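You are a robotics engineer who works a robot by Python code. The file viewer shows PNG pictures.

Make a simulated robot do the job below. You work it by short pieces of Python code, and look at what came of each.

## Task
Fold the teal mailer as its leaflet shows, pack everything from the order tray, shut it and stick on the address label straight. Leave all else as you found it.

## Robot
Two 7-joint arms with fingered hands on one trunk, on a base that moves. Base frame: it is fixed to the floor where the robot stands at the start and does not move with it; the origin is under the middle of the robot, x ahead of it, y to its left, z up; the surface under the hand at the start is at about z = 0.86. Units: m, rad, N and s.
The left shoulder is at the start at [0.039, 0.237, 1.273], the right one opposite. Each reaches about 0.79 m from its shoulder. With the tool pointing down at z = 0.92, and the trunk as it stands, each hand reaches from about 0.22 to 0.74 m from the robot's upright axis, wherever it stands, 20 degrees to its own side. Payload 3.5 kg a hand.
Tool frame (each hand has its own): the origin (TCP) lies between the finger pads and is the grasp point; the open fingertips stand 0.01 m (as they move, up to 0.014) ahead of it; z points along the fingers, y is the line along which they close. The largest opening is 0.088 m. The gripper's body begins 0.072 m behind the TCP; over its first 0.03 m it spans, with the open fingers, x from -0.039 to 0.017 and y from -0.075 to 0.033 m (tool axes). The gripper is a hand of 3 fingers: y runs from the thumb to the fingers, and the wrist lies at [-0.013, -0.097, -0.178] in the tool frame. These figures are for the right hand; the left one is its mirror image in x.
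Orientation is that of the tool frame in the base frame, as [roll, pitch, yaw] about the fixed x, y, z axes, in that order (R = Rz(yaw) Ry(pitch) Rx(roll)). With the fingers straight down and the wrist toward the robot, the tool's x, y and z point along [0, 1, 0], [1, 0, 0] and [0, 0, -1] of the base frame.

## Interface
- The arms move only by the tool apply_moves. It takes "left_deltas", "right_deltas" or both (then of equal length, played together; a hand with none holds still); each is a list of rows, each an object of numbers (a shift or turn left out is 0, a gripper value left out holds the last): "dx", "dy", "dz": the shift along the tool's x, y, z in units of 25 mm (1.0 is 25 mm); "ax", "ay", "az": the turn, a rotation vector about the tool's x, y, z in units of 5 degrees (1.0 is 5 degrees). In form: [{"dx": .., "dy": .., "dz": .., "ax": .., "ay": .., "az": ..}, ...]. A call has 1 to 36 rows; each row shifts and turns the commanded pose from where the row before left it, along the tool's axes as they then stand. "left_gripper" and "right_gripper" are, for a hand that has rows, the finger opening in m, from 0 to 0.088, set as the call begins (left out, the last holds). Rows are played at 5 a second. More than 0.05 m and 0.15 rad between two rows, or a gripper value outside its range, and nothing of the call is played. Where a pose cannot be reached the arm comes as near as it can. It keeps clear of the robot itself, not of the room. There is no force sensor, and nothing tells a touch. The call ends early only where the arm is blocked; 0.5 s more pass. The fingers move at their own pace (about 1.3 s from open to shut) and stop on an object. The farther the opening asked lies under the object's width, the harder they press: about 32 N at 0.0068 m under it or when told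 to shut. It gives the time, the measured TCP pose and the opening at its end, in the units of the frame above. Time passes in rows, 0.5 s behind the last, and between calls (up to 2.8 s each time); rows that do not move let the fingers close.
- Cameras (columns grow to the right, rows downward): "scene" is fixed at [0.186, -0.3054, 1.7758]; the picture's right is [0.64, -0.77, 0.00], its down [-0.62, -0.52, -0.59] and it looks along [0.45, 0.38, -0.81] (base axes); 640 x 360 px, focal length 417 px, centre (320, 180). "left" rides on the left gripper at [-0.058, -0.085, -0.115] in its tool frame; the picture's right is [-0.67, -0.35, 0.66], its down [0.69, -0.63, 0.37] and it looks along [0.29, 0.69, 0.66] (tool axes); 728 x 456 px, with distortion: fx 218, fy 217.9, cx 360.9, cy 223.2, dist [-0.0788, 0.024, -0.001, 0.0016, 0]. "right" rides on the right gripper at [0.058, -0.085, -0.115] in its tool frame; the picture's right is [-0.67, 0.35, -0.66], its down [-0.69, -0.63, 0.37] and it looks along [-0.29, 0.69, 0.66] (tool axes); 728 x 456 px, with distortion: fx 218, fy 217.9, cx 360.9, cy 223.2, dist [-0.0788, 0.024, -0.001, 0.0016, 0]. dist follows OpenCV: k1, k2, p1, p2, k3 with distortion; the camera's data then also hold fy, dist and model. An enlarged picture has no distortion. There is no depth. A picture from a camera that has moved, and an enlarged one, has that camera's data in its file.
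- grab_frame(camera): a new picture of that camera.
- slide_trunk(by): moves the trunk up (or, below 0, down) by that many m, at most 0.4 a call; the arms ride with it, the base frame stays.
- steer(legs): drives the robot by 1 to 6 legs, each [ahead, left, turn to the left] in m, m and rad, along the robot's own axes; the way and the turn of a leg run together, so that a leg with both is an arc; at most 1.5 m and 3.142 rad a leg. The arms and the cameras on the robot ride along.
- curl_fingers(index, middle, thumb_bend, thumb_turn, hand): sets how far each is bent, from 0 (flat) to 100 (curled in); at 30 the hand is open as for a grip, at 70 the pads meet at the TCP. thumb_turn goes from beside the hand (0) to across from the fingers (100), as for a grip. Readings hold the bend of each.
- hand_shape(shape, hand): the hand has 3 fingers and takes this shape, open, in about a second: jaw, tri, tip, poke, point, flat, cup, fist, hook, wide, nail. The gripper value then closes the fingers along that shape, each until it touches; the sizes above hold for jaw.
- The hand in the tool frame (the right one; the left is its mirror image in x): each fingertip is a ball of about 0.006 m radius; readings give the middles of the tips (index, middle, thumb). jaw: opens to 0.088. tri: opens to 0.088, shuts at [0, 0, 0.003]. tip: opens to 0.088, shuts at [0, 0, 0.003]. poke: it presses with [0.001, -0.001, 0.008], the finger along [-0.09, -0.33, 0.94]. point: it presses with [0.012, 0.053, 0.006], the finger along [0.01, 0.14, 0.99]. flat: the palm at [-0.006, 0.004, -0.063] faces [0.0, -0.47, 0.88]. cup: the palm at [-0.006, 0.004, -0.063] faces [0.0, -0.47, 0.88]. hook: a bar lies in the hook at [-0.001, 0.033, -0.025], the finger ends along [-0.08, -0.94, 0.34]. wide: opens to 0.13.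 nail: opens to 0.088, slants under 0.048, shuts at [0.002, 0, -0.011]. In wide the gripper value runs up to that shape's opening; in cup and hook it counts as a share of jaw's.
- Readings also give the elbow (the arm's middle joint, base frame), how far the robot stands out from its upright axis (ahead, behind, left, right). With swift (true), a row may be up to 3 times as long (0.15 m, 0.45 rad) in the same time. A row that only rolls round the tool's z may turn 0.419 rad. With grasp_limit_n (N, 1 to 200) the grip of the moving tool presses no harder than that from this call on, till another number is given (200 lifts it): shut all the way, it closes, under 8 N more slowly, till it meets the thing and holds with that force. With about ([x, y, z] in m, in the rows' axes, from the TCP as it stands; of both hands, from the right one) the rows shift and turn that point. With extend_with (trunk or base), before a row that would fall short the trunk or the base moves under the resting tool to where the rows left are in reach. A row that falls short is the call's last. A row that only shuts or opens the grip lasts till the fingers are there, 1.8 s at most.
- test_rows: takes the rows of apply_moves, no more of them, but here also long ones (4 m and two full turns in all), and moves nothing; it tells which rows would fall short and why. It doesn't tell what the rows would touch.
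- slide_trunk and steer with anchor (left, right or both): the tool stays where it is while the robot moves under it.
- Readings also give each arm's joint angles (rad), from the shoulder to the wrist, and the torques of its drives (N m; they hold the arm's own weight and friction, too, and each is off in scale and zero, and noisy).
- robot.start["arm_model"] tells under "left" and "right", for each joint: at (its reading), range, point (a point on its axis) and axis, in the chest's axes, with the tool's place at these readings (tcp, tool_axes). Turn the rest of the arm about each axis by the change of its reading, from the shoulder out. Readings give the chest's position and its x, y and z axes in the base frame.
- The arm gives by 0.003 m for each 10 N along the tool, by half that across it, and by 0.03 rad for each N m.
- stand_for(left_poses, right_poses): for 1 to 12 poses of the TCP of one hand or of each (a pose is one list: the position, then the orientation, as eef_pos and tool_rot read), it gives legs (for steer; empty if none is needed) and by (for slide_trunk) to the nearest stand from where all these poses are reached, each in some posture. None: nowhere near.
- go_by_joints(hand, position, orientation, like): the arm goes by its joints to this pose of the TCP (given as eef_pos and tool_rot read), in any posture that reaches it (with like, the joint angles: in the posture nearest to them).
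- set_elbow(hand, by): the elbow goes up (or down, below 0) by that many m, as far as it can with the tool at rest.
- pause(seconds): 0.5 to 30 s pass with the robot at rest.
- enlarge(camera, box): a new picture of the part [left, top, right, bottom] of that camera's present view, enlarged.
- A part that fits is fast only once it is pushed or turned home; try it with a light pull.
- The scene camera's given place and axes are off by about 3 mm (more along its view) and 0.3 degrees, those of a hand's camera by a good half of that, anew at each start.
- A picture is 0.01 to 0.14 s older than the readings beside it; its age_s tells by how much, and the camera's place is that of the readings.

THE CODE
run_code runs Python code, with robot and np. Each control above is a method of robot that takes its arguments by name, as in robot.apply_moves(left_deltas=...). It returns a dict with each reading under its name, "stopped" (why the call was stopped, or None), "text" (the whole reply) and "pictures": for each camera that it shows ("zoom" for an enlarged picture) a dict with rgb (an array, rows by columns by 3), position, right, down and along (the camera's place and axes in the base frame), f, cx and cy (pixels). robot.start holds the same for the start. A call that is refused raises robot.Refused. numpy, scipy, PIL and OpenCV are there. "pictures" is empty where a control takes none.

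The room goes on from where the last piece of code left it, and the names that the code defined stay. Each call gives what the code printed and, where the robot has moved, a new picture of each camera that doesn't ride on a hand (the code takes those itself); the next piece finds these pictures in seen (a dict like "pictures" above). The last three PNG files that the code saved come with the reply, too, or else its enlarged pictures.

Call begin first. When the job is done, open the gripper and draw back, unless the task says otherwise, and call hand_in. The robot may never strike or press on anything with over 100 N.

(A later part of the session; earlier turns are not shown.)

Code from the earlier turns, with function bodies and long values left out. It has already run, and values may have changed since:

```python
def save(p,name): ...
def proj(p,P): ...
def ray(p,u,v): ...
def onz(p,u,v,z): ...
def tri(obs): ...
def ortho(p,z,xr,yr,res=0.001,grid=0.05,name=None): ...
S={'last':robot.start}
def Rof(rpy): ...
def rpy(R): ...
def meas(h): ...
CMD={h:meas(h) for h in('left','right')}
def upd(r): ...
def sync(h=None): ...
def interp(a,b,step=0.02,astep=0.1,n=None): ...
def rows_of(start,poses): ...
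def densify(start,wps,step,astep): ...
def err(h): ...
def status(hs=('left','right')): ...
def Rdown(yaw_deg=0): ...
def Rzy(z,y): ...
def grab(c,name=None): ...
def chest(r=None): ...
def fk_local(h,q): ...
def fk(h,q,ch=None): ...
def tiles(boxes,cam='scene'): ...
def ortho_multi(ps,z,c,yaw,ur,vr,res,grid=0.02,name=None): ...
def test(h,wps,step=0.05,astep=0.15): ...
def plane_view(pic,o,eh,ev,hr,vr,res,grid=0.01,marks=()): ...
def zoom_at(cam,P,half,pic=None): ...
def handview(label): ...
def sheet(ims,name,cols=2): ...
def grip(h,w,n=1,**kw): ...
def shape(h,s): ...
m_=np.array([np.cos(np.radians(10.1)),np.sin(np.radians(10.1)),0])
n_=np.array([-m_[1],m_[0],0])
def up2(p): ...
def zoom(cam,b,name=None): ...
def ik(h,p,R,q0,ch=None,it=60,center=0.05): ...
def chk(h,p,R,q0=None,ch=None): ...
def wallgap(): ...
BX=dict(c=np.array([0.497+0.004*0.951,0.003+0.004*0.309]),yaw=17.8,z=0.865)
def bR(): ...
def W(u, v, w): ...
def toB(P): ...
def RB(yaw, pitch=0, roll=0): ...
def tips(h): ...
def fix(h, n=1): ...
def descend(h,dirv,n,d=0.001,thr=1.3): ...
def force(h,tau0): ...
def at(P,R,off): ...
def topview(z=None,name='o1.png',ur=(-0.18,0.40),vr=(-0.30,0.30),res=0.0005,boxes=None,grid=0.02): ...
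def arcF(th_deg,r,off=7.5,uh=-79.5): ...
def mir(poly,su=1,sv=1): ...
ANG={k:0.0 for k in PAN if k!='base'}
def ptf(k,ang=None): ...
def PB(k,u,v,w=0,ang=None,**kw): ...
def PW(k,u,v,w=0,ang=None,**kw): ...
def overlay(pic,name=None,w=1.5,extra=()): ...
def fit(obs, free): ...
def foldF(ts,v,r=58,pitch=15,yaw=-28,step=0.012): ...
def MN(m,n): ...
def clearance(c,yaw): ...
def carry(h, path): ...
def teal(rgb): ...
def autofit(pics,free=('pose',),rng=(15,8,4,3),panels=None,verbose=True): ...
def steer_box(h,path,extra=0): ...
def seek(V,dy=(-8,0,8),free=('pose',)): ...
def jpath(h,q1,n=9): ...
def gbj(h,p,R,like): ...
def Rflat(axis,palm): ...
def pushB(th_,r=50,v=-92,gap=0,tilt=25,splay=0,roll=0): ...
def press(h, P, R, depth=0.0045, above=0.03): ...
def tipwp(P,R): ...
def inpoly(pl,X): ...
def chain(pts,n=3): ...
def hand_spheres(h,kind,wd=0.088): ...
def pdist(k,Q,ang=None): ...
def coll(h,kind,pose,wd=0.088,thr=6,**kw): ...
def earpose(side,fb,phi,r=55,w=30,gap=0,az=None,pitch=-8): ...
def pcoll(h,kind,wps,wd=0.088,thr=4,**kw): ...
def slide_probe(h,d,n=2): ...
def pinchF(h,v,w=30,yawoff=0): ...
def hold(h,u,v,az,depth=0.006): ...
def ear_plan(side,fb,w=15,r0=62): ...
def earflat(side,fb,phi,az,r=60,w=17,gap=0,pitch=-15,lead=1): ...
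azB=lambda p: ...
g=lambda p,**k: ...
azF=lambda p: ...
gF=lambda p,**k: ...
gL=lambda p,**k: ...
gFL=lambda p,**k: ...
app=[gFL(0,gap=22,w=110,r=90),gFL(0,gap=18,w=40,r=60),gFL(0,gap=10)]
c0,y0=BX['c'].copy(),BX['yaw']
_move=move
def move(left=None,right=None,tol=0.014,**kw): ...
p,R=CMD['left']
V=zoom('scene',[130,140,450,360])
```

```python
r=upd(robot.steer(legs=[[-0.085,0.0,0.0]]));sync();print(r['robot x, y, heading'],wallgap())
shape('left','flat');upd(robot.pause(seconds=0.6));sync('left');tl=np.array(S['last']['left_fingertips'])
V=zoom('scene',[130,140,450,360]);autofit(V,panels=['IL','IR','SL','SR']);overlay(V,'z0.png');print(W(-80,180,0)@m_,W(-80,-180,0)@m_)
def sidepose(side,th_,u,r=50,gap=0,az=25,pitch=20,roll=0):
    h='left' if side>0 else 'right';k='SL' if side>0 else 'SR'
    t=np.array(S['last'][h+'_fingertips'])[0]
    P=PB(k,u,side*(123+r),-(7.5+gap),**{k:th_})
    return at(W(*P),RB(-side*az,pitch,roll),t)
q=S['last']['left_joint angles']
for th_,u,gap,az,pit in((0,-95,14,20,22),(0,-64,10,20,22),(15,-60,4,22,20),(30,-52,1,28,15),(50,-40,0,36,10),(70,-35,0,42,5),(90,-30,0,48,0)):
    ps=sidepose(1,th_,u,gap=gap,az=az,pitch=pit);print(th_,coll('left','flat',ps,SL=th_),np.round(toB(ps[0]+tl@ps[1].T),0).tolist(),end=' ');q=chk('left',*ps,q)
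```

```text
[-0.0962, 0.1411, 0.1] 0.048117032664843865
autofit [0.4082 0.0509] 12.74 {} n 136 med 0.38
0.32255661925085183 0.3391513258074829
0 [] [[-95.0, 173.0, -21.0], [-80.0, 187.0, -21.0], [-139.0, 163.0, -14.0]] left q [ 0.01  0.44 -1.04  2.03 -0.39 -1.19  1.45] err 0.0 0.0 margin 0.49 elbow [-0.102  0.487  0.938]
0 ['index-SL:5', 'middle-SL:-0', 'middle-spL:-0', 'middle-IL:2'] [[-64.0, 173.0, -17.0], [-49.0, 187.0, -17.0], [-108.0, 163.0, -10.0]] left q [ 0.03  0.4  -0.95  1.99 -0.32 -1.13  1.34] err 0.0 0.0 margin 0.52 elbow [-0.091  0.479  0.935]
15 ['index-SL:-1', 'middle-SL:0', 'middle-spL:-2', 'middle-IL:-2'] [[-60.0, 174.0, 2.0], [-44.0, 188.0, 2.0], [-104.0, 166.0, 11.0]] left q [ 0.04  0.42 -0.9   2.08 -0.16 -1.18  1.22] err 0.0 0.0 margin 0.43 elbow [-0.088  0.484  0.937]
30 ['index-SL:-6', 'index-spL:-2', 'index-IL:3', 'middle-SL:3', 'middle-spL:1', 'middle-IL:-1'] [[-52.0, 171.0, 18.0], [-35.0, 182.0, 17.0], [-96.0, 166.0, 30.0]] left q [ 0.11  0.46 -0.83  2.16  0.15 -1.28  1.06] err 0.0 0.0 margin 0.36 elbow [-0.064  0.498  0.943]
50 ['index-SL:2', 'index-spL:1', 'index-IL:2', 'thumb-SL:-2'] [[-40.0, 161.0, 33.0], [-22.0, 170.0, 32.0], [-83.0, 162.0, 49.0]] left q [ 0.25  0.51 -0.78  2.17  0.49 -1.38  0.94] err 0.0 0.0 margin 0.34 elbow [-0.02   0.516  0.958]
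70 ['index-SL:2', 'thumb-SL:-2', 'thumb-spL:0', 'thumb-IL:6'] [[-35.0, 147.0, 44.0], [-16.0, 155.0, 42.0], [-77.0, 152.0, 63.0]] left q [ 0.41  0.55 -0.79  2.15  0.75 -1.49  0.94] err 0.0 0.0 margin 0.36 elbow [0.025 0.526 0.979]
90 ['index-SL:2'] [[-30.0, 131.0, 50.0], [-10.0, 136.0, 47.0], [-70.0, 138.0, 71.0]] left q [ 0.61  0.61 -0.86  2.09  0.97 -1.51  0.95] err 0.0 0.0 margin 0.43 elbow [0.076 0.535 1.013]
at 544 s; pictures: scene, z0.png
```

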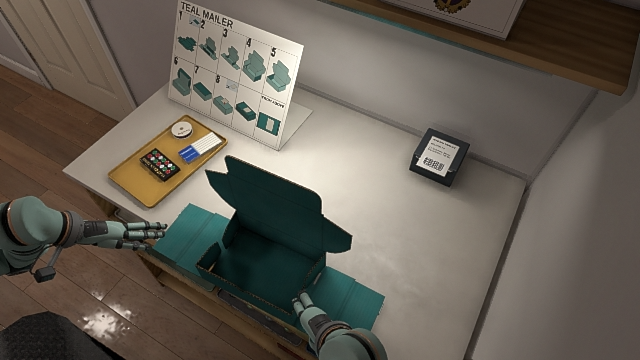

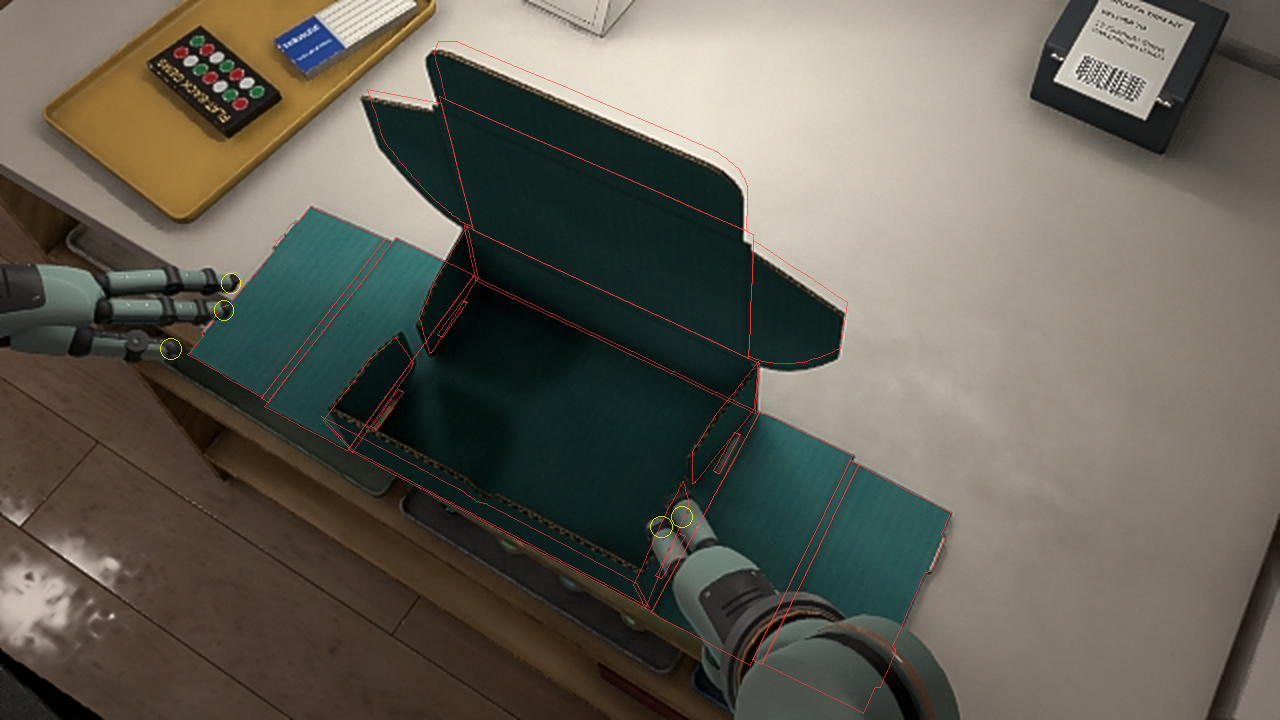

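```python
ANG['F']=91;ANG['B']=88;ANG['lid']=2
SP=((0,-64,11,20,22),(15,-63,6,22,22),(30,-61,4,30,20),(50,-54,2,42,14),(70,-43,0,53,7),(89,-30,0,60,2))
q=S['last']['left_joint angles']
for th_,u,gap,az,pit in SP:
    ps=sidepose(1,th_,u,gap=gap,az=az,pitch=pit,r=48);print(th_,coll('left','flat',ps,SL=th_),end=' ');q=chk('left',*ps,q)
tauR=hold('right',8,-16,82,depth=0.009);print(wallgap())
app=[sidepose(1,0,-135,gap=-70,az=20,pitch=15,r=55),sidepose(1,0,-115,gap=14,az=20,pitch=22,r=48),sidepose(1,0,-64,gap=13,az=20,pitch=22,r=48)]
print(test('left',app+[sidepose(1,a,u,gap=g_,az=az,pitch=pit,r=48) for a,u,g_,az,pit in SP]));pcoll('left','flat',app)
```

```text
0 ['index-SL:5', 'middle-SL:-0', 'middle-spL:1', 'middle-IL:4'] left q [ 0.07  0.42 -0.99  1.99 -0.31 -1.16  1.4 ] err 0.0 0.0 margin 0.53 elbow [-0.082  0.485  0.937]
15 ['index-SL:3', 'middle-SL:2', 'middle-spL:2', 'middle-IL:3'] left q [ 0.04  0.43 -0.93  2.06 -0.25 -1.14  1.28] err 0.0 0.0 margin 0.46 elbow [-0.088  0.488  0.938]
30 ['index-SL:3', 'middle-spL:6', 'middle-IL:6'] left q [ 0.1   0.53 -0.9   2.13 -0.02 -1.1   1.11] err 0.0 0.0 margin 0.38 elbow [-0.07   0.516  0.951]
50 ['index-SL:4'] left q [ 0.28  0.65 -0.87  2.17  0.43 -1.13  0.92] err 0.0 0.0 margin 0.34 elbow [-0.019  0.551  0.98 ]
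70 ['index-SL:2', 'middle-SL:5'] left q [ 0.52  0.74 -0.89  2.12  0.83 -1.18  0.76] err 0.0 0.0 margin 0.39 elbow [0.045 0.568 1.02 ]
89 ['index-SL:2', 'middle-SL:3'] left q [ 0.71  0.75 -0.95  2.01  1.08 -1.19  0.64] err 0.0 0.0 margin 0.5 elbow [0.09  0.565 1.051]
hold right force [ 0.1 -4.2 24.3] tips [[11.7, 52.9, 5.8], [24.8, 53.5, 5.9], [-4.1, -87.4, 4.5]] m [0.42  0.433 0.411] err [-1.4 -0.8  5.6]
0.19045651669024183
left hand would fall short: row 1, 2 (row 1: joint 4, 6 at its end (1 is at the shoulder); short by 0.137 m and 0.349 rad; another posture of the arm reaches the last pose; with extend_with the robot looks for a place from which the rows are in reach)
left fingertips at the last pose, as now bent (base frame): [[0.347, 0.171, 0.911], [0.366, 0.178, 0.907], [0.306, 0.181, 0.929]]
  path 20 / 21 ['middle-SL:3']
at 550 s; pictures: scene
```

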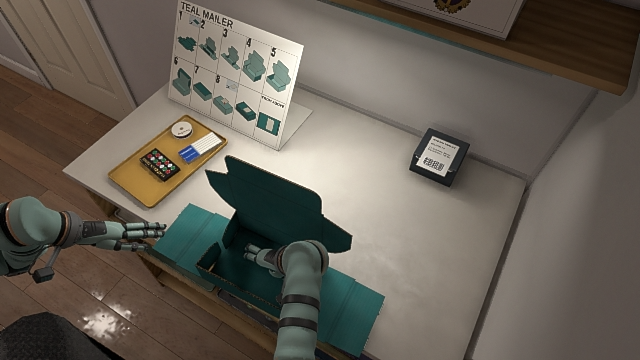

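```python
move(right=[(CMD['right'][0]+[0,0,0.0028],None)],quiet=True);print(force('right',tauR))
app=[sidepose(1,0,-112,gap=-45,az=35,pitch=-3,r=65),sidepose(1,0,-115,gap=14,az=25,pitch=8,r=52),sidepose(1,0,-105,gap=15,az=20,pitch=22,r=48),sidepose(1,0,-64,gap=13,az=20,pitch=22,r=48)]
print(test('left',app+[sidepose(1,a,u,gap=g_,az=az,pitch=pit,r=48) for a,u,g_,az,pit in SP]));pcoll('left','flat',app)
```

```text
[-0.5223 -2.3717 17.5067]
every row is in reach
left fingertips at the last pose, as now bent (base frame): [[0.347, 0.172, 0.911], [0.366, 0.178, 0.907], [0.306, 0.181, 0.929]]
  path 21 / 22 ['middle-SL:3']
at 551 s; pictures: scene
```

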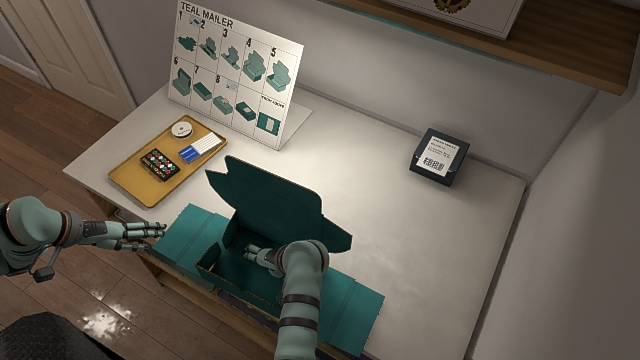

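```python
move(left=app[:3]);fix('left');move(left=app[3:],step=0.008)
print(np.round(toB(tips('left')),1),tips('left')@m_)
move(left=[sidepose(1,a,u,gap=g_,az=az,pitch=pit,r=48) for a,u,g_,az,pit in SP[:4]],step=0.007,astep=0.07)
ANG['SL']=52
V=zoom('scene',[130,140,400,340]);overlay(V,'z0.png');Rp=grab('right');overlay(Rp,'r.png');
```

```text
left pos [0.2008 0.2112 0.7921] err mm [-1.2 -1.4  2. ] deg [-0.1 -0.4  0.2] w 0.0 q [-0.01  0.43 -1.08  2.03 -0.44 -1.21  1.48] t 554.5
left pos [0.2424 0.2223 0.7904] err mm [ 0.4  0.7 -1.7] deg [ 0.1  0.5 -0.2] w 0.0 q [ 0.09  0.44 -1.01  1.98 -0.31 -1.17  1.43] t 557.5
[[ -63.2  171.2  -22.8]
 [ -48.6  185.7  -24.4]
 [-108.   162.6  -16.8]] [0.3397 0.3537 0.2954]
left pos [0.2586 0.2412 0.8515] err mm [-1.4  0.5 -1.7] deg [-0.1  0.2  0.1] w 0.0807 q [ 0.4   0.74 -1.01  2.18  0.36 -1.12  1.11] t 560.2
at 560 s; pictures: scene, z0.png, r.png
```

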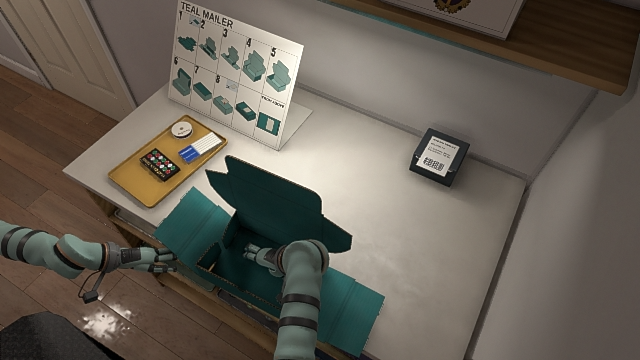

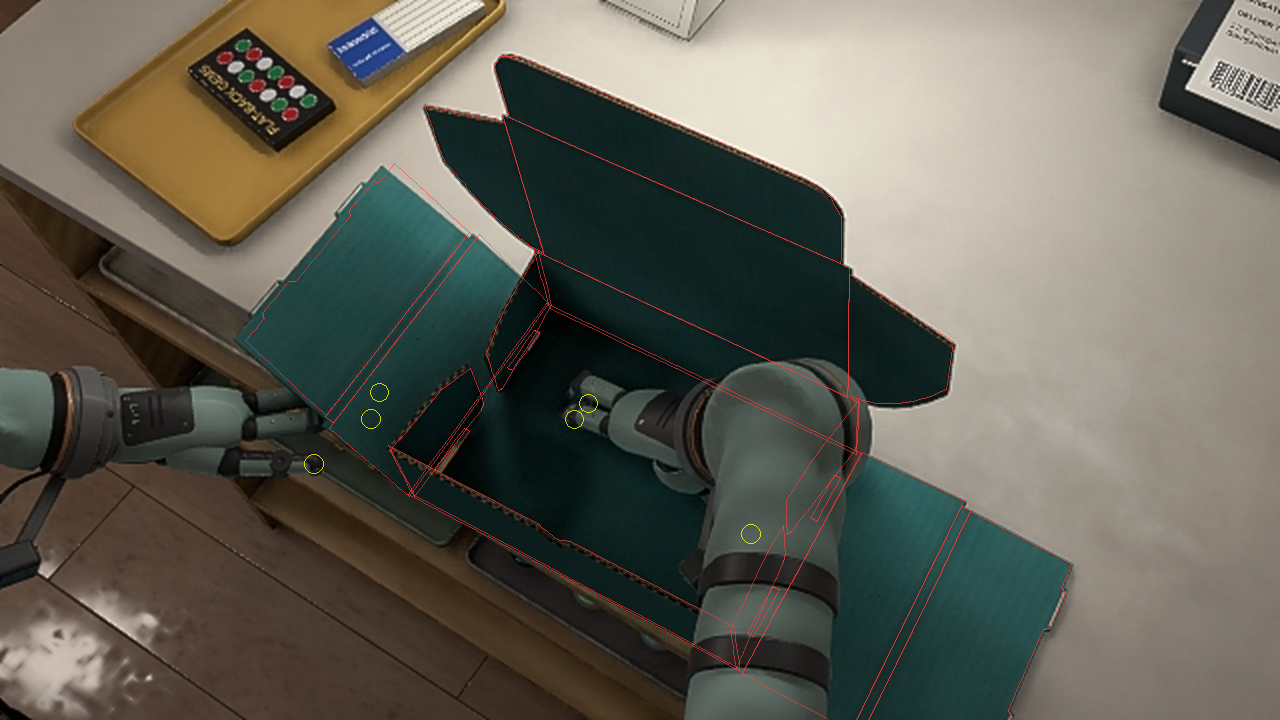

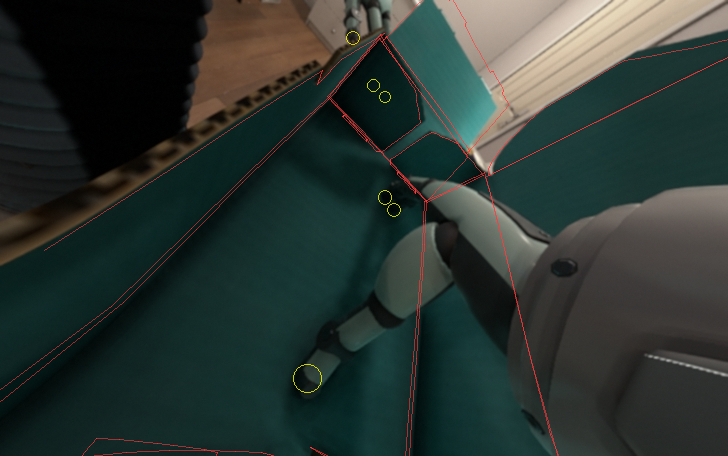

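```python
move(left=[sidepose(1,a,u,gap=g_,az=az,pitch=pit,r=48) for a,u,g_,az,pit in SP[4:]]+[sidepose(1,92,-30,gap=0,az=60,pitch=2,r=48)],step=0.007,astep=0.07)
ANG['SL']=90
V=zoom('scene',[130,140,400,340]);overlay(V,'z1.png');Rp=grab('right');overlay(Rp,'r.png')
move(left=[sidepose(1,a,u,gap=g_,az=az,pitch=pit,r=48) for a,u,g_,az,pit in((75,-38,0,55,5),(60,-45,2,50,10),(50,-55,8,45,12))]+[sidepose(1,45,-125,gap=12,az=40,pitch=8,r=55)],step=0.008,astep=0.07)
ANG['SL']=60
V=zoom('scene',[130,140,400,340]);overlay(V,'z0.png');
```

```text
left pos [0.3026 0.2363 0.8861] err mm [ 0.4  2.5 -2.1] deg [-0.1  0.3 -0.1] w 0.0001 q [ 0.87  0.82 -1.14  2.02  1.04 -1.06  0.77] t 562.6
left pos [0.1822 0.2372 0.8522] err mm [-0.7 -1.8 -2.9] deg [-0.1  0.4 -0.3] w 0.0807 q [ 0.28  0.74 -1.07  2.37  0.38 -1.4   1.21] t 566.8
at 567 s; pictures: scene, z1.png, r.png, z0.png
```

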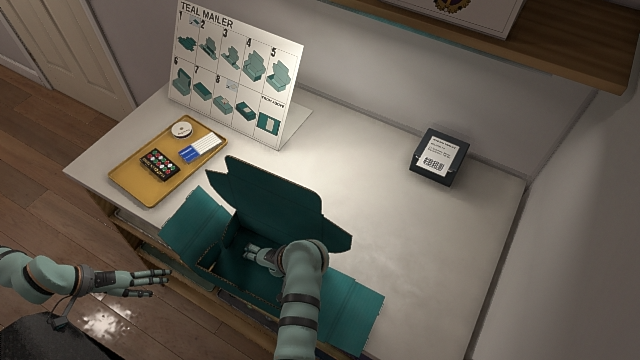

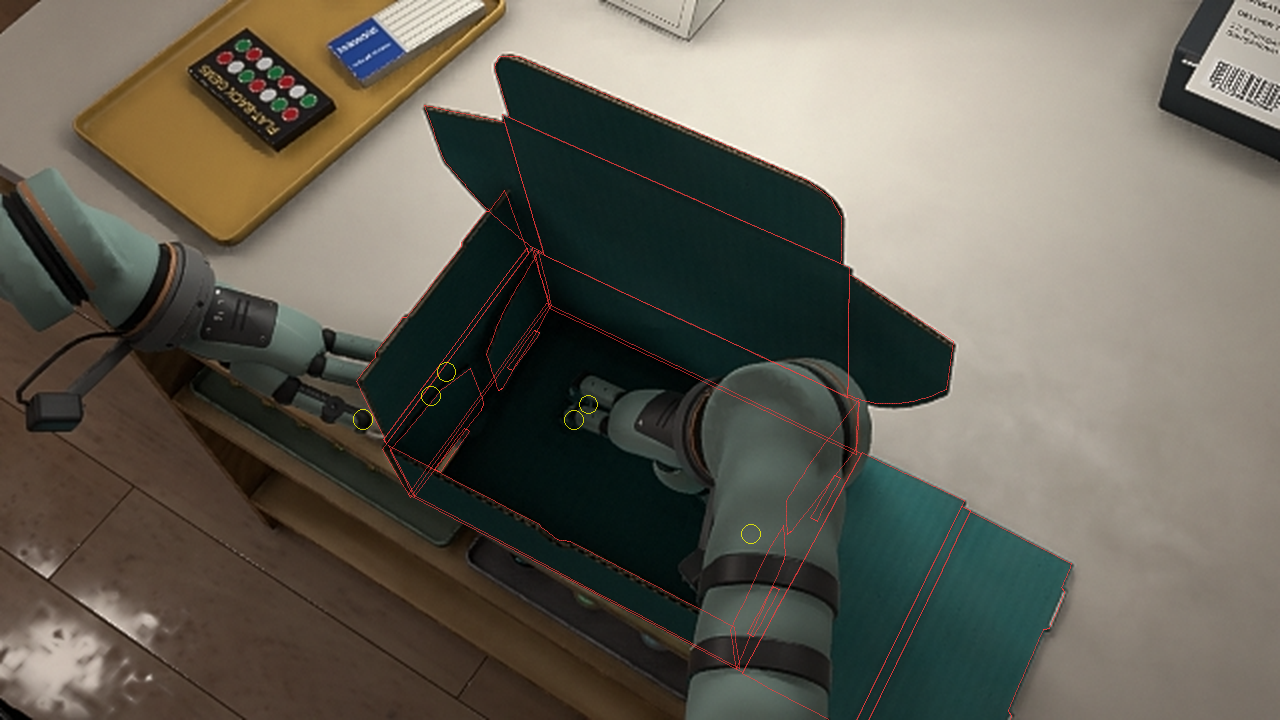

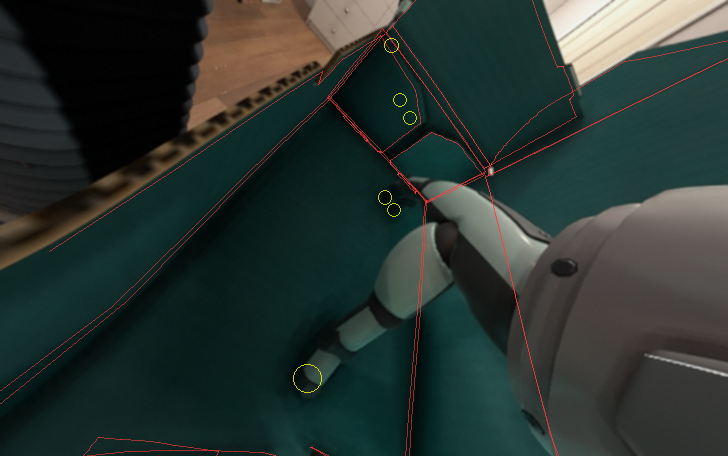

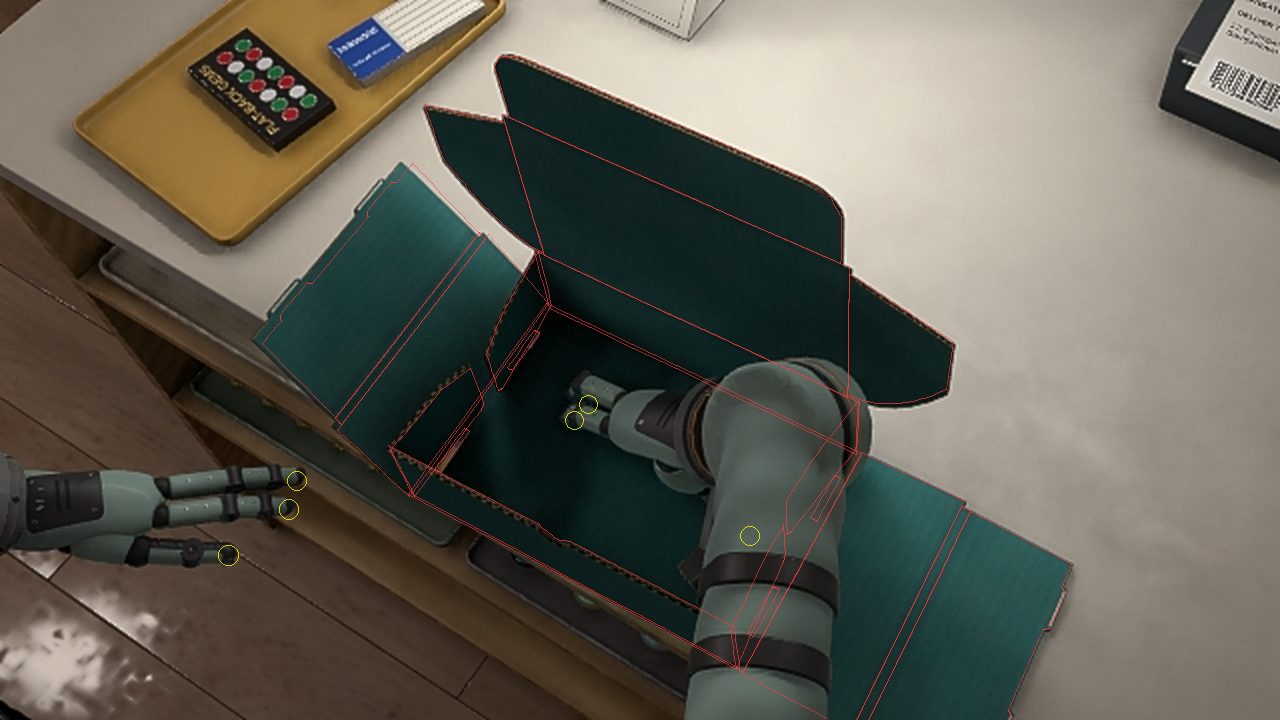

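```python
ANG['SL']=57
def go(h,wps,kind=None,**kw):
    t=test(h,wps)
    if 'every row' not in t: print(t);raise RuntimeError('not in reach')
    if kind: pcoll(h,kind,wps,wd=kw.pop('wd',0.088))
    return move(**{h:wps},**kw)
p,R=CMD['right'];go('right',[(p+[0,0,0.11],R),(W(-70,-200,110),RB(50,-5))],quiet=True)
shape('right','flat');upd(robot.pause(seconds=0.6));sync('right')
go('left',[(W(-175,190,60),RB(-55,-8)),(W(-150,130,150),RB(-65,-5))],'flat',quiet=True)
shape('left','wide');upd(robot.pause(seconds=0.6));sync('left')
tauL=hold('left',8,16,-82,depth=0.008);print(S['last']['left_elbow'])
print(W(-80,-180,0)@m_)
tr=np.array(S['last']['right_fingertips'])
SPR=((0,-70,11,20,22),(15,-67,6,22,22),(30,-61,4,30,20),(50,-54,2,42,14),(70,-43,0,53,7),(89,-30,0,60,2))
app=[sidepose(-1,0,-112,gap=-45,az=35,pitch=-3,r=65),sidepose(-1,0,-115,gap=14,az=25,pitch=8,r=52),sidepose(-1,0,-105,gap=15,az=20,pitch=22,r=48),sidepose(-1,0,-72,gap=12,az=20,pitch=22,r=48)]
print(test('right',app+[sidepose(-1,a,u,gap=g_,az=az,pitch=pit,r=48) for a,u,g_,az,pit in SPR]));pcoll('right','flat',app,thr=8)
print((app[-1][0]+tr@app[-1][1].T)@m_)
```

```text
hold left force [ 0.2  2.9 12.6] tips [[13.2, -53.7, 6.3], [27.5, -53.4, 6.1], [-0.2, 88.1, 6.2]] m [0.426 0.441 0.407] err [0.8 1.2 5.1]
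[0.176, 0.3613, 1.0516]
0.3391513258074829
every row is in reach
right fingertips at the last pose, as now bent (base frame): [[0.408, -0.085, 0.911], [0.429, -0.083, 0.908], [0.377, -0.11, 0.929]]
  path 21 / 22 ['middle-SR:4', 'middle-spR:6', 'middle-table:6']
[0.3467 0.3617 0.3024]
at 583 s; pictures: scene
```

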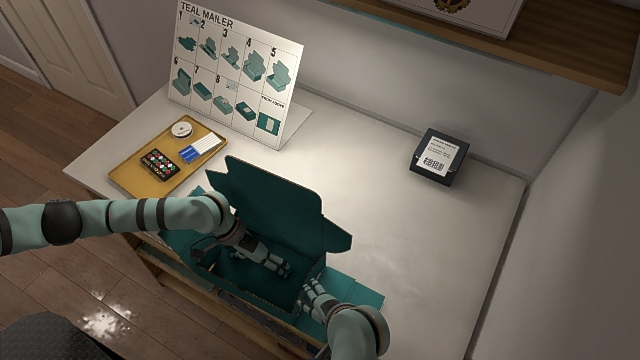

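```python
SPR=((0,-71,10,12,22),(15,-68,6,16,22),(30,-61,4,28,20),(50,-54,2,42,14),(70,-43,0,53,7),(92,-30,0,60,2))
app=app[:2]+[sidepose(-1,0,-105,gap=14,az=12,pitch=22,r=48),sidepose(-1,0,-72,gap=12,az=12,pitch=22,r=48)]
go('right',app[:3]);fix('right');print(wallgap());go('right',app[3:],step=0.008)
print(np.round(toB(tips('right')),1),tips('right')@m_)
go('right',[sidepose(-1,a,u,gap=g_,az=az,pitch=pit,r=48) for a,u,g_,az,pit in SPR[:4]],step=0.007,astep=0.07);print(wallgap())
ANG['SR']=50
V=zoom('scene',[170,170,420,360]);overlay(V,'z0.png');
```

```text
right pos [ 0.2867 -0.1748  0.7941] err mm [0.9 1.8 1.8] deg [-0.1  0.2 -0.3] w 0.0 q [-0.4   0.71 -0.04  1.9   1.25 -0.43 -0.45] t 586.4
0.14991409522922217
right pos [ 0.3173 -0.1687  0.7927] err mm [-0.7  0.6 -1.6] deg [ 0.4 -0.   0.2] w 0.0 q [-0.3   0.71 -0.07  1.83  1.24 -0.46 -0.41] t 588.7
[[ -72.7 -170.4  -20.8]
 [ -60.4 -186.2  -21.6]
 [-115.1 -155.5  -15.8]] [0.346 0.359 0.303]
right pos [ 0.3558 -0.1879  0.8527] err mm [-0.5 -3.4 -1.8] deg [0.2 0.1 0.2] w 0.0 q [ 0.01  1.04 -0.15  1.63  2.05 -0.97 -0.82] t 591.8
0.08332234124408101
at 592 s; pictures: scene, z0.png
```

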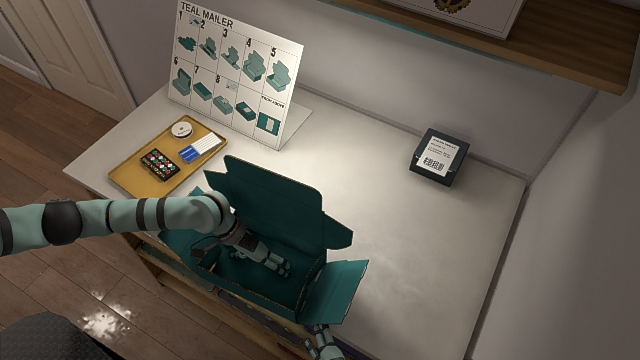

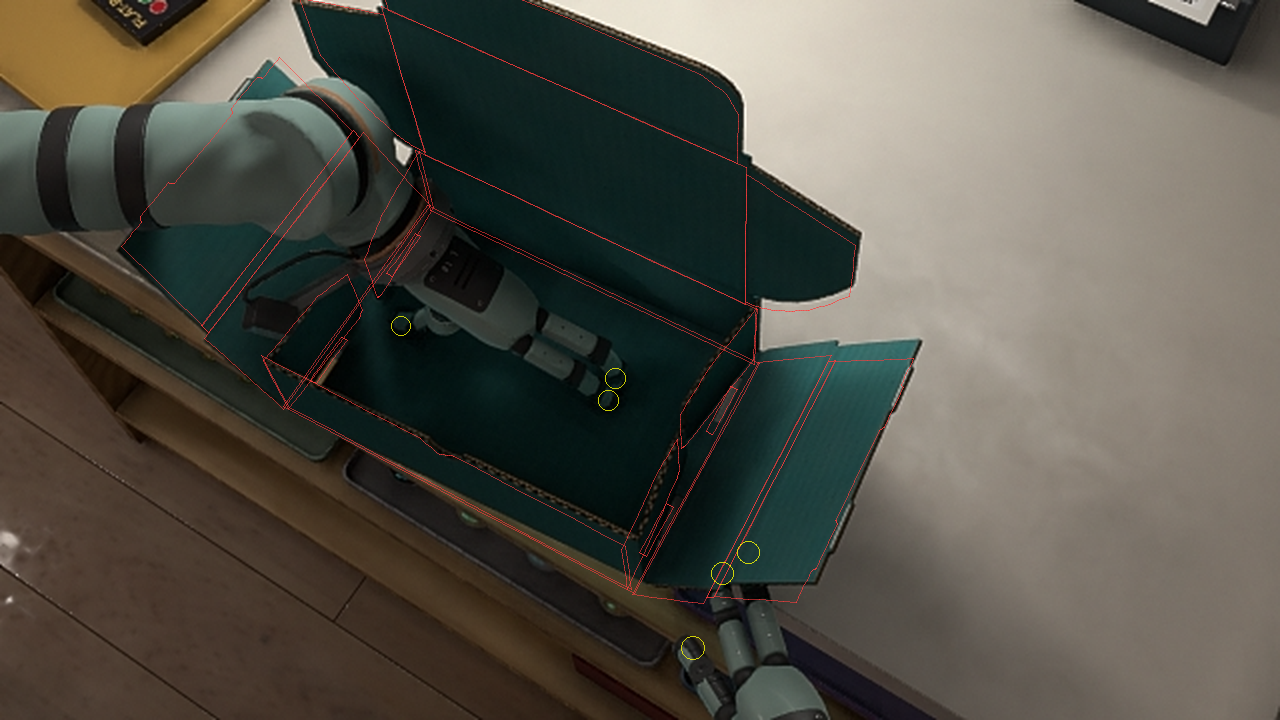

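```python
fit([(V,921,339,'IR',(73,-273,1.5)),(V,818,582,'IR',(-73,-273,1.5)),(V,860,233,'dR',(275,-175,0)),(V,118,249,'IL',(-73,273,1.5)),(V,270,61,'IL',(73,273,1.5)),(V,637,537,'F',(-151,-120,0))],['pose','SR','SL','lid','F'])
go('right',[sidepose(-1,a,u,gap=g_,az=az,pitch=pit,r=48) for a,u,g_,az,pit in SPR[4:]],step=0.007,astep=0.07);print(wallgap())
ANG['SR']=90
V=zoom('scene',[170,170,420,360]);overlay(V,'z1.png')
go('right',[sidepose(-1,a,u,gap=g_,az=az,pitch=pit,r=48) for a,u,g_,az,pit in((75,-38,0,55,5),(60,-45,2,50,10),(50,-55,8,45,12))]+[sidepose(-1,45,-125,gap=12,az=40,pitch=8,r=55)],step=0.008,astep=0.07)
ANG['SR']=57
V=zoom('scene',[130,140,420,360]);overlay(V,'z0.png');
```

```text
fit [0.414  0.0512] 14.75 {'SR': np.float64(49.5), 'SL': np.float64(54.0), 'lid': np.float64(4.6), 'F': np.float64(90.0)} res mm [0.8 0.9 0.5 0.8 1.2 0.8]
right pos [ 0.4023 -0.1652  0.8867] err mm [-1.5 -4.5 -0.4] deg [ 0.1  0.1 -0.1] w 0.0808 q [ 0.45  1.07 -0.4   1.44  2.13 -1.39 -0.74] t 594.3
0.08787915817225612
right pos [ 0.3029 -0.2207  0.8571] err mm [ 0.3 -3.  -0.2] deg [0.1 0.1 0.3] w 0.0003 q [-0.18  1.18 -0.09  1.76  2.06 -0.93 -0.81] t 598.2
at 598 s; pictures: scene, z1.png, z0.png
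```

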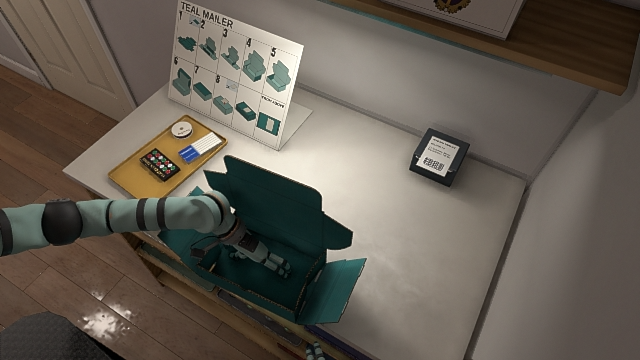

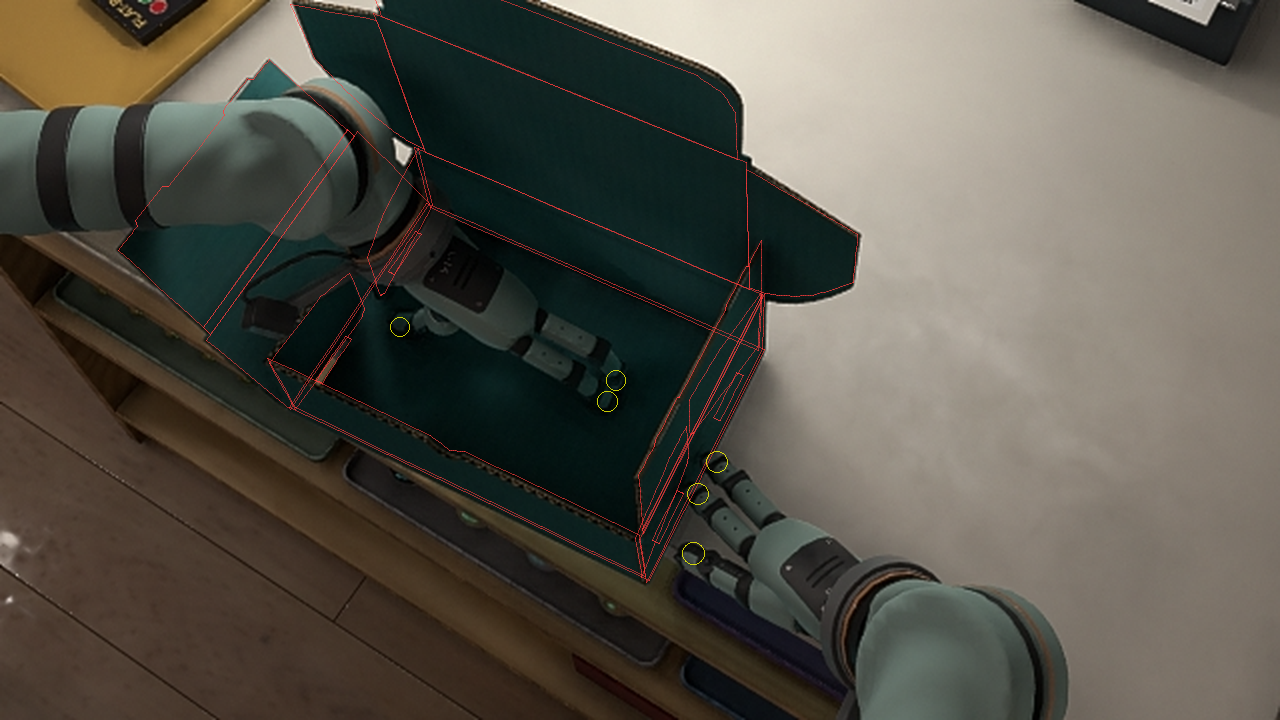

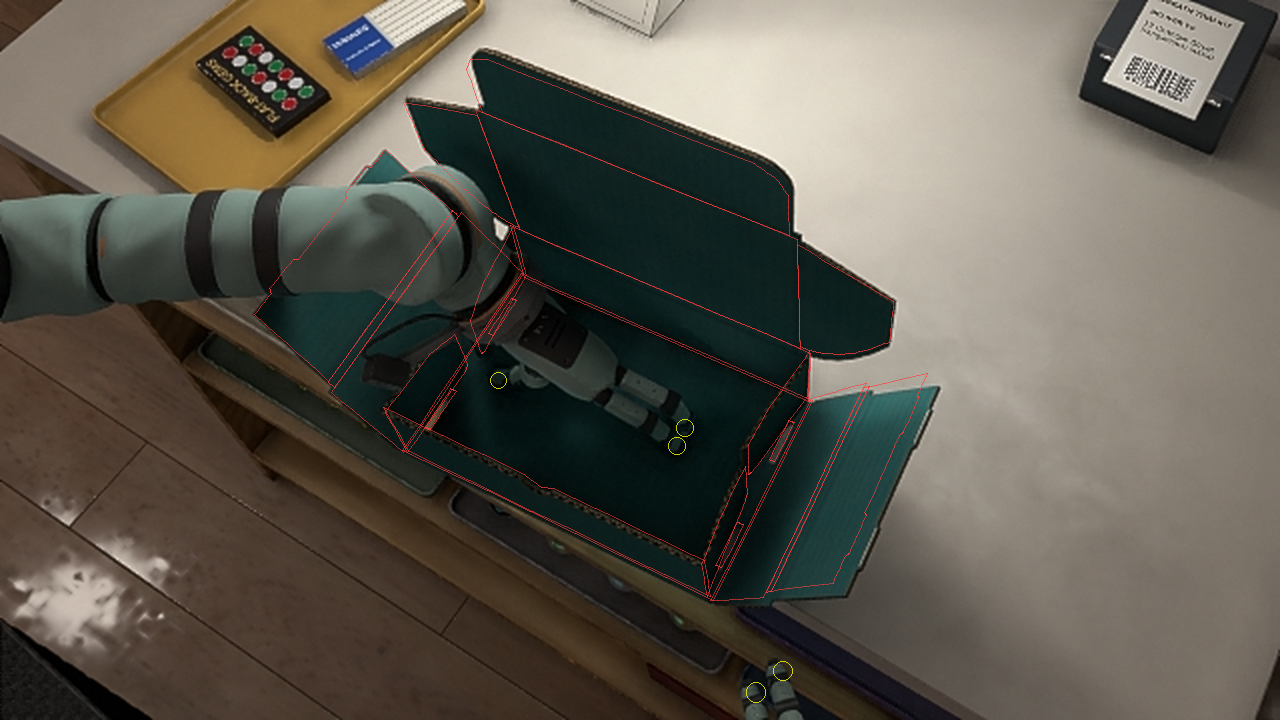

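```python
ANG['SR']=52
p,R=CMD['left'];go('left',[(p+[0,0,0.14],R),(W(-110,190,170),RB(-55,0))],quiet=True)
shape('left','jaw')
go('right',[(W(-170,-170,60),RB(40,0)),(W(-135,-90,115),RB(15,0))],'flat',quiet=True)
shape('right','jaw');grip('right',0.045);sync();print(wallgap())
pinchF('right',-30,w=35)
ok=steer_box('right',[(MN(0.465,0.035),8)])
grip('right',0.04);p,R=CMD['right'];go('right',[(p+[0,0,0.09],R),(W(-120,-170,150),RB(35))],quiet=True)
V=zoom('scene',[130,120,450,350]);autofit(V,rng=(25,15,8,4,3));overlay(V,'z0.png');print(clearance(BX['c'],BX['yaw']),BX['c']@m_[:2],BX['c']@n_[:2])
```

```text
0.0522488505738677
pinch 0.0003
right pos [0.3774 0.0739 0.8967] err mm [-0.2 -1.4 -0.8] deg [ 0.1 -0.1  0.2] w 0.0003 q [ 0.66  0.63 -0.82  1.99  0.88 -1.8   1.61] t 619.2
autofit [0.4542 0.1001] -2.08 {} n 293 med 0.9
{'leaf': 0.156, 'disp': 0.351, 'tray': 0.076, 'wall': 0.293, 'mmin': 0.348} 0.4646613074003815 0.018861973631849292
at 624 s; pictures: scene, z0.png
```

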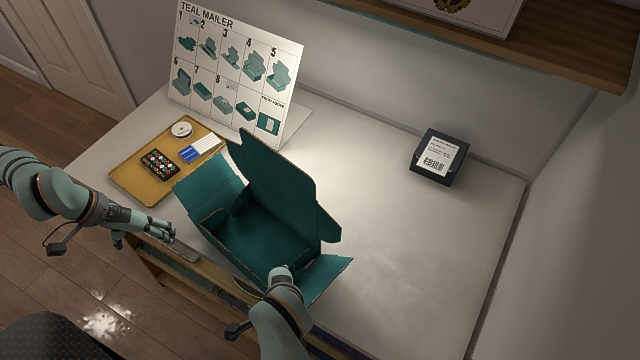

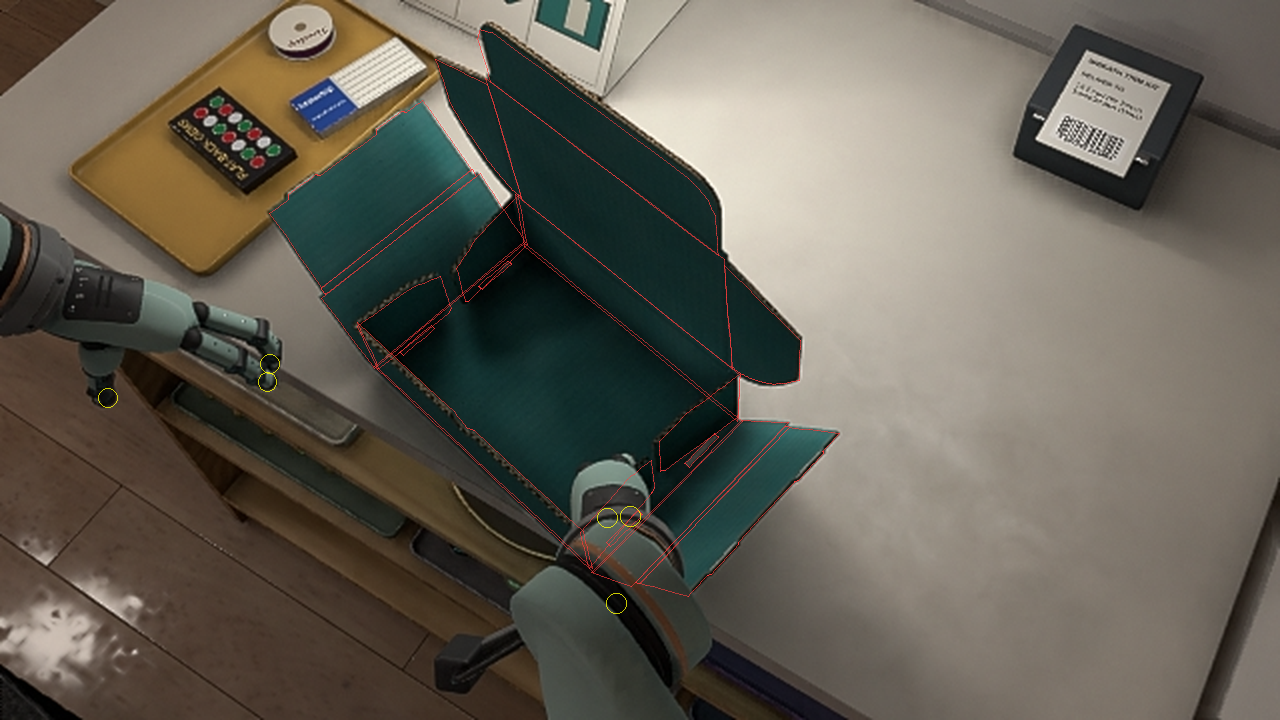

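```python
go('right',[(W(-150,-230,170),RB(45))],quiet=True);go('left',[(W(-170,230,180),None)],quiet=True)
r=upd(robot.steer(legs=[[0.085,0.012,-0.05]]));sync();print(r['robot x, y, heading'],wallgap())
c,C=chest();print('right shoulder n',(c+C@np.array([0.05,-0.24,0]))@n_)
def rollang(side,ts,tau):
    k='L' if side>0 else 'R';return {'S'+k:ts,'sp'+k:tau/2,'I'+k:tau/2}
def rollpose(side,ts,tau,r,wd,pitch=None,gap=0,tv=130,u=0):
    k='L' if side>0 else 'R'
    F=PB('I'+k,u,side*(202.5+r),-(7.5+gap),**rollang(side,ts,tau));d=wd*1000+12
    if pitch is None:
        dv=tv-side*F[1];pitch=np.degrees(np.arccos(np.clip(dv/d,-1,1)))
    R=RB(-side*90,pitch);return at(W(*F),R,[0.002*side,d/2000,0.003]),pitch
ROLL=[(52,0,50,.068,45),(70,0,50,.068,48),(90,0,50,.068,50),(90,20,50,.068,50),(90,40,50,.068,50),(90,60,50,.068,None),(90,75,50,.068,None),(90,90,50,.064,None),(90,105,50,.058,None),(90,120,50,.051,None),(90,135,50,.044,None),(90,150,49,.034,None),(90,165,47,.022,None),(90,178,45,.012,None)]
q=S['last']['right_joint angles']
for ts,tau,r_,wd,pit in ROLL:
    ps,pt=rollpose(-1,ts,tau,r_,wd,pit)
    T=toB(ps[0]+ps[1]@np.array([0,-(wd+0.012)/2,0.002]))
    print(ts,tau,round(pt),np.round(T),coll('right','jaw',ps,wd,thr=4,**rollang(-1,ts,tau)),round((ps[0]+ps[1]@np.array([-0.013,-0.097,-0.178]))@n_,3),end=' ');q=chk('right',*ps,q)
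```

```text
[-0.0122, 0.1598, 0.059] 0.057397149561215624
right shoulder n -0.08343867474575595
52 0 45 [  -2. -266.   42.] ['index-IR:1', 'middle-IR:-4'] -0.407 right q [ 0.41  0.65  0.19  1.08  2.78 -2.25 -0.77] err 0.0 0.0 margin 0.08 elbow [ 0.176 -0.246  1.01 ]
70 0 48 [  -2. -229.   60.] ['index-IR:1', 'middle-IR:0'] -0.375 right q [ 0.39  0.58  0.21  1.21  2.73 -2.16 -0.73] err 0.0 0.0 margin 0.13 elbow [ 0.171 -0.231  0.996]
90 0 50 [  -2. -183.   69.] ['index-IR:1', 'middle-IR:0'] -0.333 right q [ 0.39  0.49  0.21  1.33  2.64 -2.06 -0.71] err 0.0 0.0 margin 0.22 elbow [ 0.169 -0.208  0.981]
90 20 50 [  -2. -164.   68.] ['index-IR:1', 'middle-IR:0'] -0.314 right q [ 0.38  0.46  0.19  1.36  2.59 -2.01 -0.72] err 0.0 0.0 margin 0.28 elbow [ 0.169 -0.199  0.976]
90 40 50 [  -2. -147.   62.] ['index-IR:0', 'middle-IR:-0'] -0.297 right q [ 0.38  0.42  0.18  1.37  2.54 -1.98 -0.74] err 0.0 0.0 margin 0.32 elbow [ 0.169 -0.189  0.971]
90 60 51 [  -2. -131.   48.] ['index-IR:0', 'middle-IR:-0', 'thumb-SR:1'] -0.284 right q [ 0.38  0.37  0.18  1.34  2.51 -1.98 -0.78] err 0.0 0.0 margin 0.35 elbow [ 0.168 -0.175  0.965]
90 75 44 [  -2. -131.   43.] ['index-IR:-0', 'middle-IR:0', 'thumb-SR:1'] -0.274 right q [ 0.38  0.42  0.11  1.4   2.41 -1.9  -0.77] err 0.0 0.0 margin 0.46 elbow [ 0.168 -0.186  0.969]
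90 90 36 [  -2. -131.   41.] ['index-IR:-0', 'middle-IR:0', 'thumb-SR:1'] -0.261 right q [ 0.39  0.48  0.02  1.47  2.3  -1.81 -0.75] err 0.0 0.0 margin 0.57 elbow [ 0.17  -0.201  0.978]
90 105 27 [  -2. -130.   40.] ['index-IR:-0', 'middle-IR:-0', 'thumb-SR:0'] -0.245 right q [ 0.41  0.56 -0.09  1.54  2.19 -1.73 -0.7 ] err 0.0 0.0 margin 0.67 elbow [ 0.176 -0.218  0.99 ]
90 120 19 [  -2. -130.   39.] ['index-IR:-0', 'middle-IR:0', 'thumb-SR:0'] -0.228 right q [ 0.44  0.64 -0.2   1.59  2.1  -1.66 -0.64] err 0.0 0.0 margin 0.77 elbow [ 0.184 -0.233  1.005]
90 135 17 [  -2. -130.   30.] ['index-IR:-0', 'middle-IR:-0', 'thumb-SR:0'] -0.226 right q [ 0.44  0.66 -0.24  1.58  2.07 -1.64 -0.66] err 0.0 0.0 margin 0.79 elbow [ 0.185 -0.236  1.008]
90 150 16 [  -2. -130.   24.] ['index-IR:-0', 'middle-IR:-0', 'thumb-SR:0'] -0.228 right q [ 0.44  0.66 -0.25  1.56  2.06 -1.64 -0.67] err 0.0 0.0 margin 0.8 elbow [ 0.184 -0.237  1.008]
90 165 15 [  -2. -130.   23.] ['index-eFR:4', 'index-IR:-0', 'middle-IR:-0', 'thumb-SR:0'] -0.232 right q [ 0.44  0.67 -0.25  1.56  2.06 -1.64 -0.68] err 0.0 0.0 margin 0.8 elbow [ 0.183 -0.24   1.009]
90 178 20 [  -2. -130.   21.] ['index-eFR:-7', 'index-SR:-1', 'index-spR:-6', 'index-IR:-7', 'middle-eBR:-6', 'middle-spR:2', 'middle-IR:-0', 'thumb-SR:0'] -0.249 right q [ 0.41  0.63 -0.17  1.51  2.12 -1.69 -0.75] err 0.0 0.0 margin 0.74 elbow [ 0.175 -0.232  0.999]
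at 632 s; pictures: scene
```

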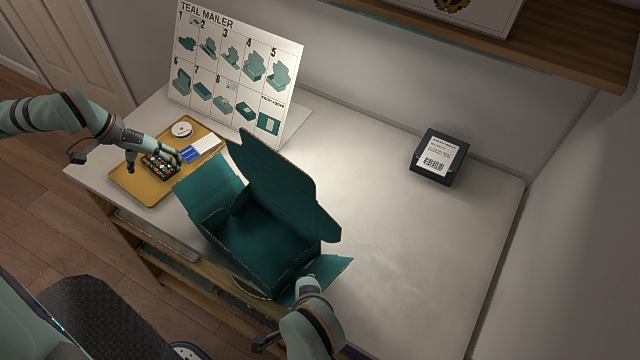

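```python
def rollpose(side,ts,tau,r,pitch,wd=None,gap=0,tv=130,u=0,az=90):
    k='L' if side>0 else 'R'
    F=PB('I'+k,u,side*(202.5+r),-(7.5+gap),**rollang(side,ts,tau))
    if wd is None: wd=((tv-side*F[1])/np.cos(np.radians(pitch))-12)/1000
    d=wd*1000+12
    return at(W(*F),RB(-side*az,pitch),[0.002*side,d/2000,0.003]),wd
R1=[(52,0,50,45,.068,70),(70,0,50,47,.068,72),(90,0,50,48,.068,76),(90,20,50,49,.068,82),(90,40,50,50,.068,88),(90,60,50,51,.068,90),(90,75,50,44,.068,90)]
R2=[(90,50,35),(105,50,24),(120,50,13),(135,50,5),(150,49,0),(163,47,-2),(172,46,-3)]
q=S['last']['right_joint angles']
for ts,tau,r_,pit,wd,az in R1:
    ps,wd=rollpose(-1,ts,tau,r_,pit,wd,az=az);print(ts,tau,coll('right','jaw',ps,wd,thr=3,**rollang(-1,ts,tau)),end=' ');q=chk('right',*ps,q)
for tau,r_,pit in R2:
    ps,wd=rollpose(-1,90,tau,r_,pit);print(tau,round(wd,4),np.round(toB(ps[0])),coll('right','jaw',ps,wd,thr=3,**rollang(-1,90,tau)))
grip('left',0.088)
tauL=hold('left',0,45,-70,depth=0.008)
grip('right',0.068)
app=[rollpose(-1,52,0,75,30,.068,gap=55,az=55,u=-70)[0],rollpose(-1,52,0,50,45,.068,gap=22,az=70,u=-10)[0],rollpose(-1,52,0,50,45,.068,gap=12,az=70)[0]]
print(test('right',app+[rollpose(-1,ts,tau,r_,pit,wd,az=az)[0] for ts,tau,r_,pit,wd,az in R1]));pcoll('right','jaw',app,wd=0.068,thr=8)
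for a in app: print(round((a[0]+a[1]@np.array([-0.013,-0.097,-0.178]))@n_,3))
```

```text
52 0 ['index-IR:-1', 'middle-IR:-2'] right q [ 0.17  0.48  0.41  1.48  2.41 -1.85 -0.79] err 0.0 0.0 margin 0.45 elbow [ 0.104 -0.222  0.963]
70 0 ['index-IR:-1', 'middle-IR:2'] right q [ 0.19  0.45  0.38  1.56  2.39 -1.81 -0.74] err 0.0 0.0 margin 0.47 elbow [ 0.108 -0.21   0.958]
90 0 ['index-IR:-1', 'middle-IR:2'] right q [ 0.22  0.42  0.3   1.6   2.36 -1.77 -0.72] err 0.0 0.0 margin 0.5 elbow [ 0.12  -0.199  0.956]
90 20 ['index-IR:-0', 'middle-IR:1'] right q [ 0.29  0.42  0.25  1.52  2.43 -1.85 -0.73] err 0.0 0.0 margin 0.43 elbow [ 0.14  -0.194  0.961]
90 40 ['index-IR:0', 'middle-IR:0'] right q [ 0.36  0.41  0.19  1.41  2.5  -1.94 -0.74] err 0.0 0.0 margin 0.36 elbow [ 0.161 -0.187  0.967]
90 60 ['index-IR:0', 'middle-IR:-0', 'thumb-SR:1'] right q [ 0.38  0.38  0.17  1.35  2.51 -1.97 -0.78] err 0.0 0.0 margin 0.36 elbow [ 0.168 -0.176  0.966]
90 75 ['index-IR:-0', 'middle-IR:0', 'thumb-SR:1'] right q [ 0.38  0.42  0.11  1.41  2.4  -1.9  -0.77] err 0.0 0.0 margin 0.46 elbow [ 0.168 -0.187  0.97 ]
90 0.0632 [  -2. -101.   66.] ['index-IR:-0', 'middle-IR:0', 'thumb-SR:1']
105 0.0563 [  -2. -100.   60.] ['index-IR:-0', 'middle-IR:-0', 'thumb-SR:0']
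120 0.0493 [  -2. -101.   54.] ['index-IR:-0', 'middle-IR:0', 'thumb-SR:0']
135 0.0419 [  -2. -103.   46.] ['index-IR:-0', 'middle-IR:-0', 'thumb-SR:0']
150 0.0323 [  -2. -108.   39.] ['index-IR:-0', 'middle-IR:-0', 'thumb-SR:0']
163 0.0224 [  -2. -113.   35.] ['index-IR:-0', 'middle-IR:-0', 'thumb-SR:0']
172 0.0154 [  -2. -116.   33.] ['index-IR:-0', 'middle-eBR:-1', 'middle-IR:-0', 'thumb-SR:0']
hold left force [ 1.6  0.4 11.4] tips [[10.5, -2.1, 6.9], [23.6, 2.0, 5.3], [-18.6, 94.9, 4.7]] m [0.474 0.488 0.466] err [-1.4  0.6  5.6]
every row is in reach
right fingertips at the last pose, as now bent (base frame): [[0.445, 0.027, 0.96], [0.459, 0.027, 0.96], [0.448, -0.031, 0.904]]
-0.378
-0.396
-0.39
at 643 s; pictures: scene
```

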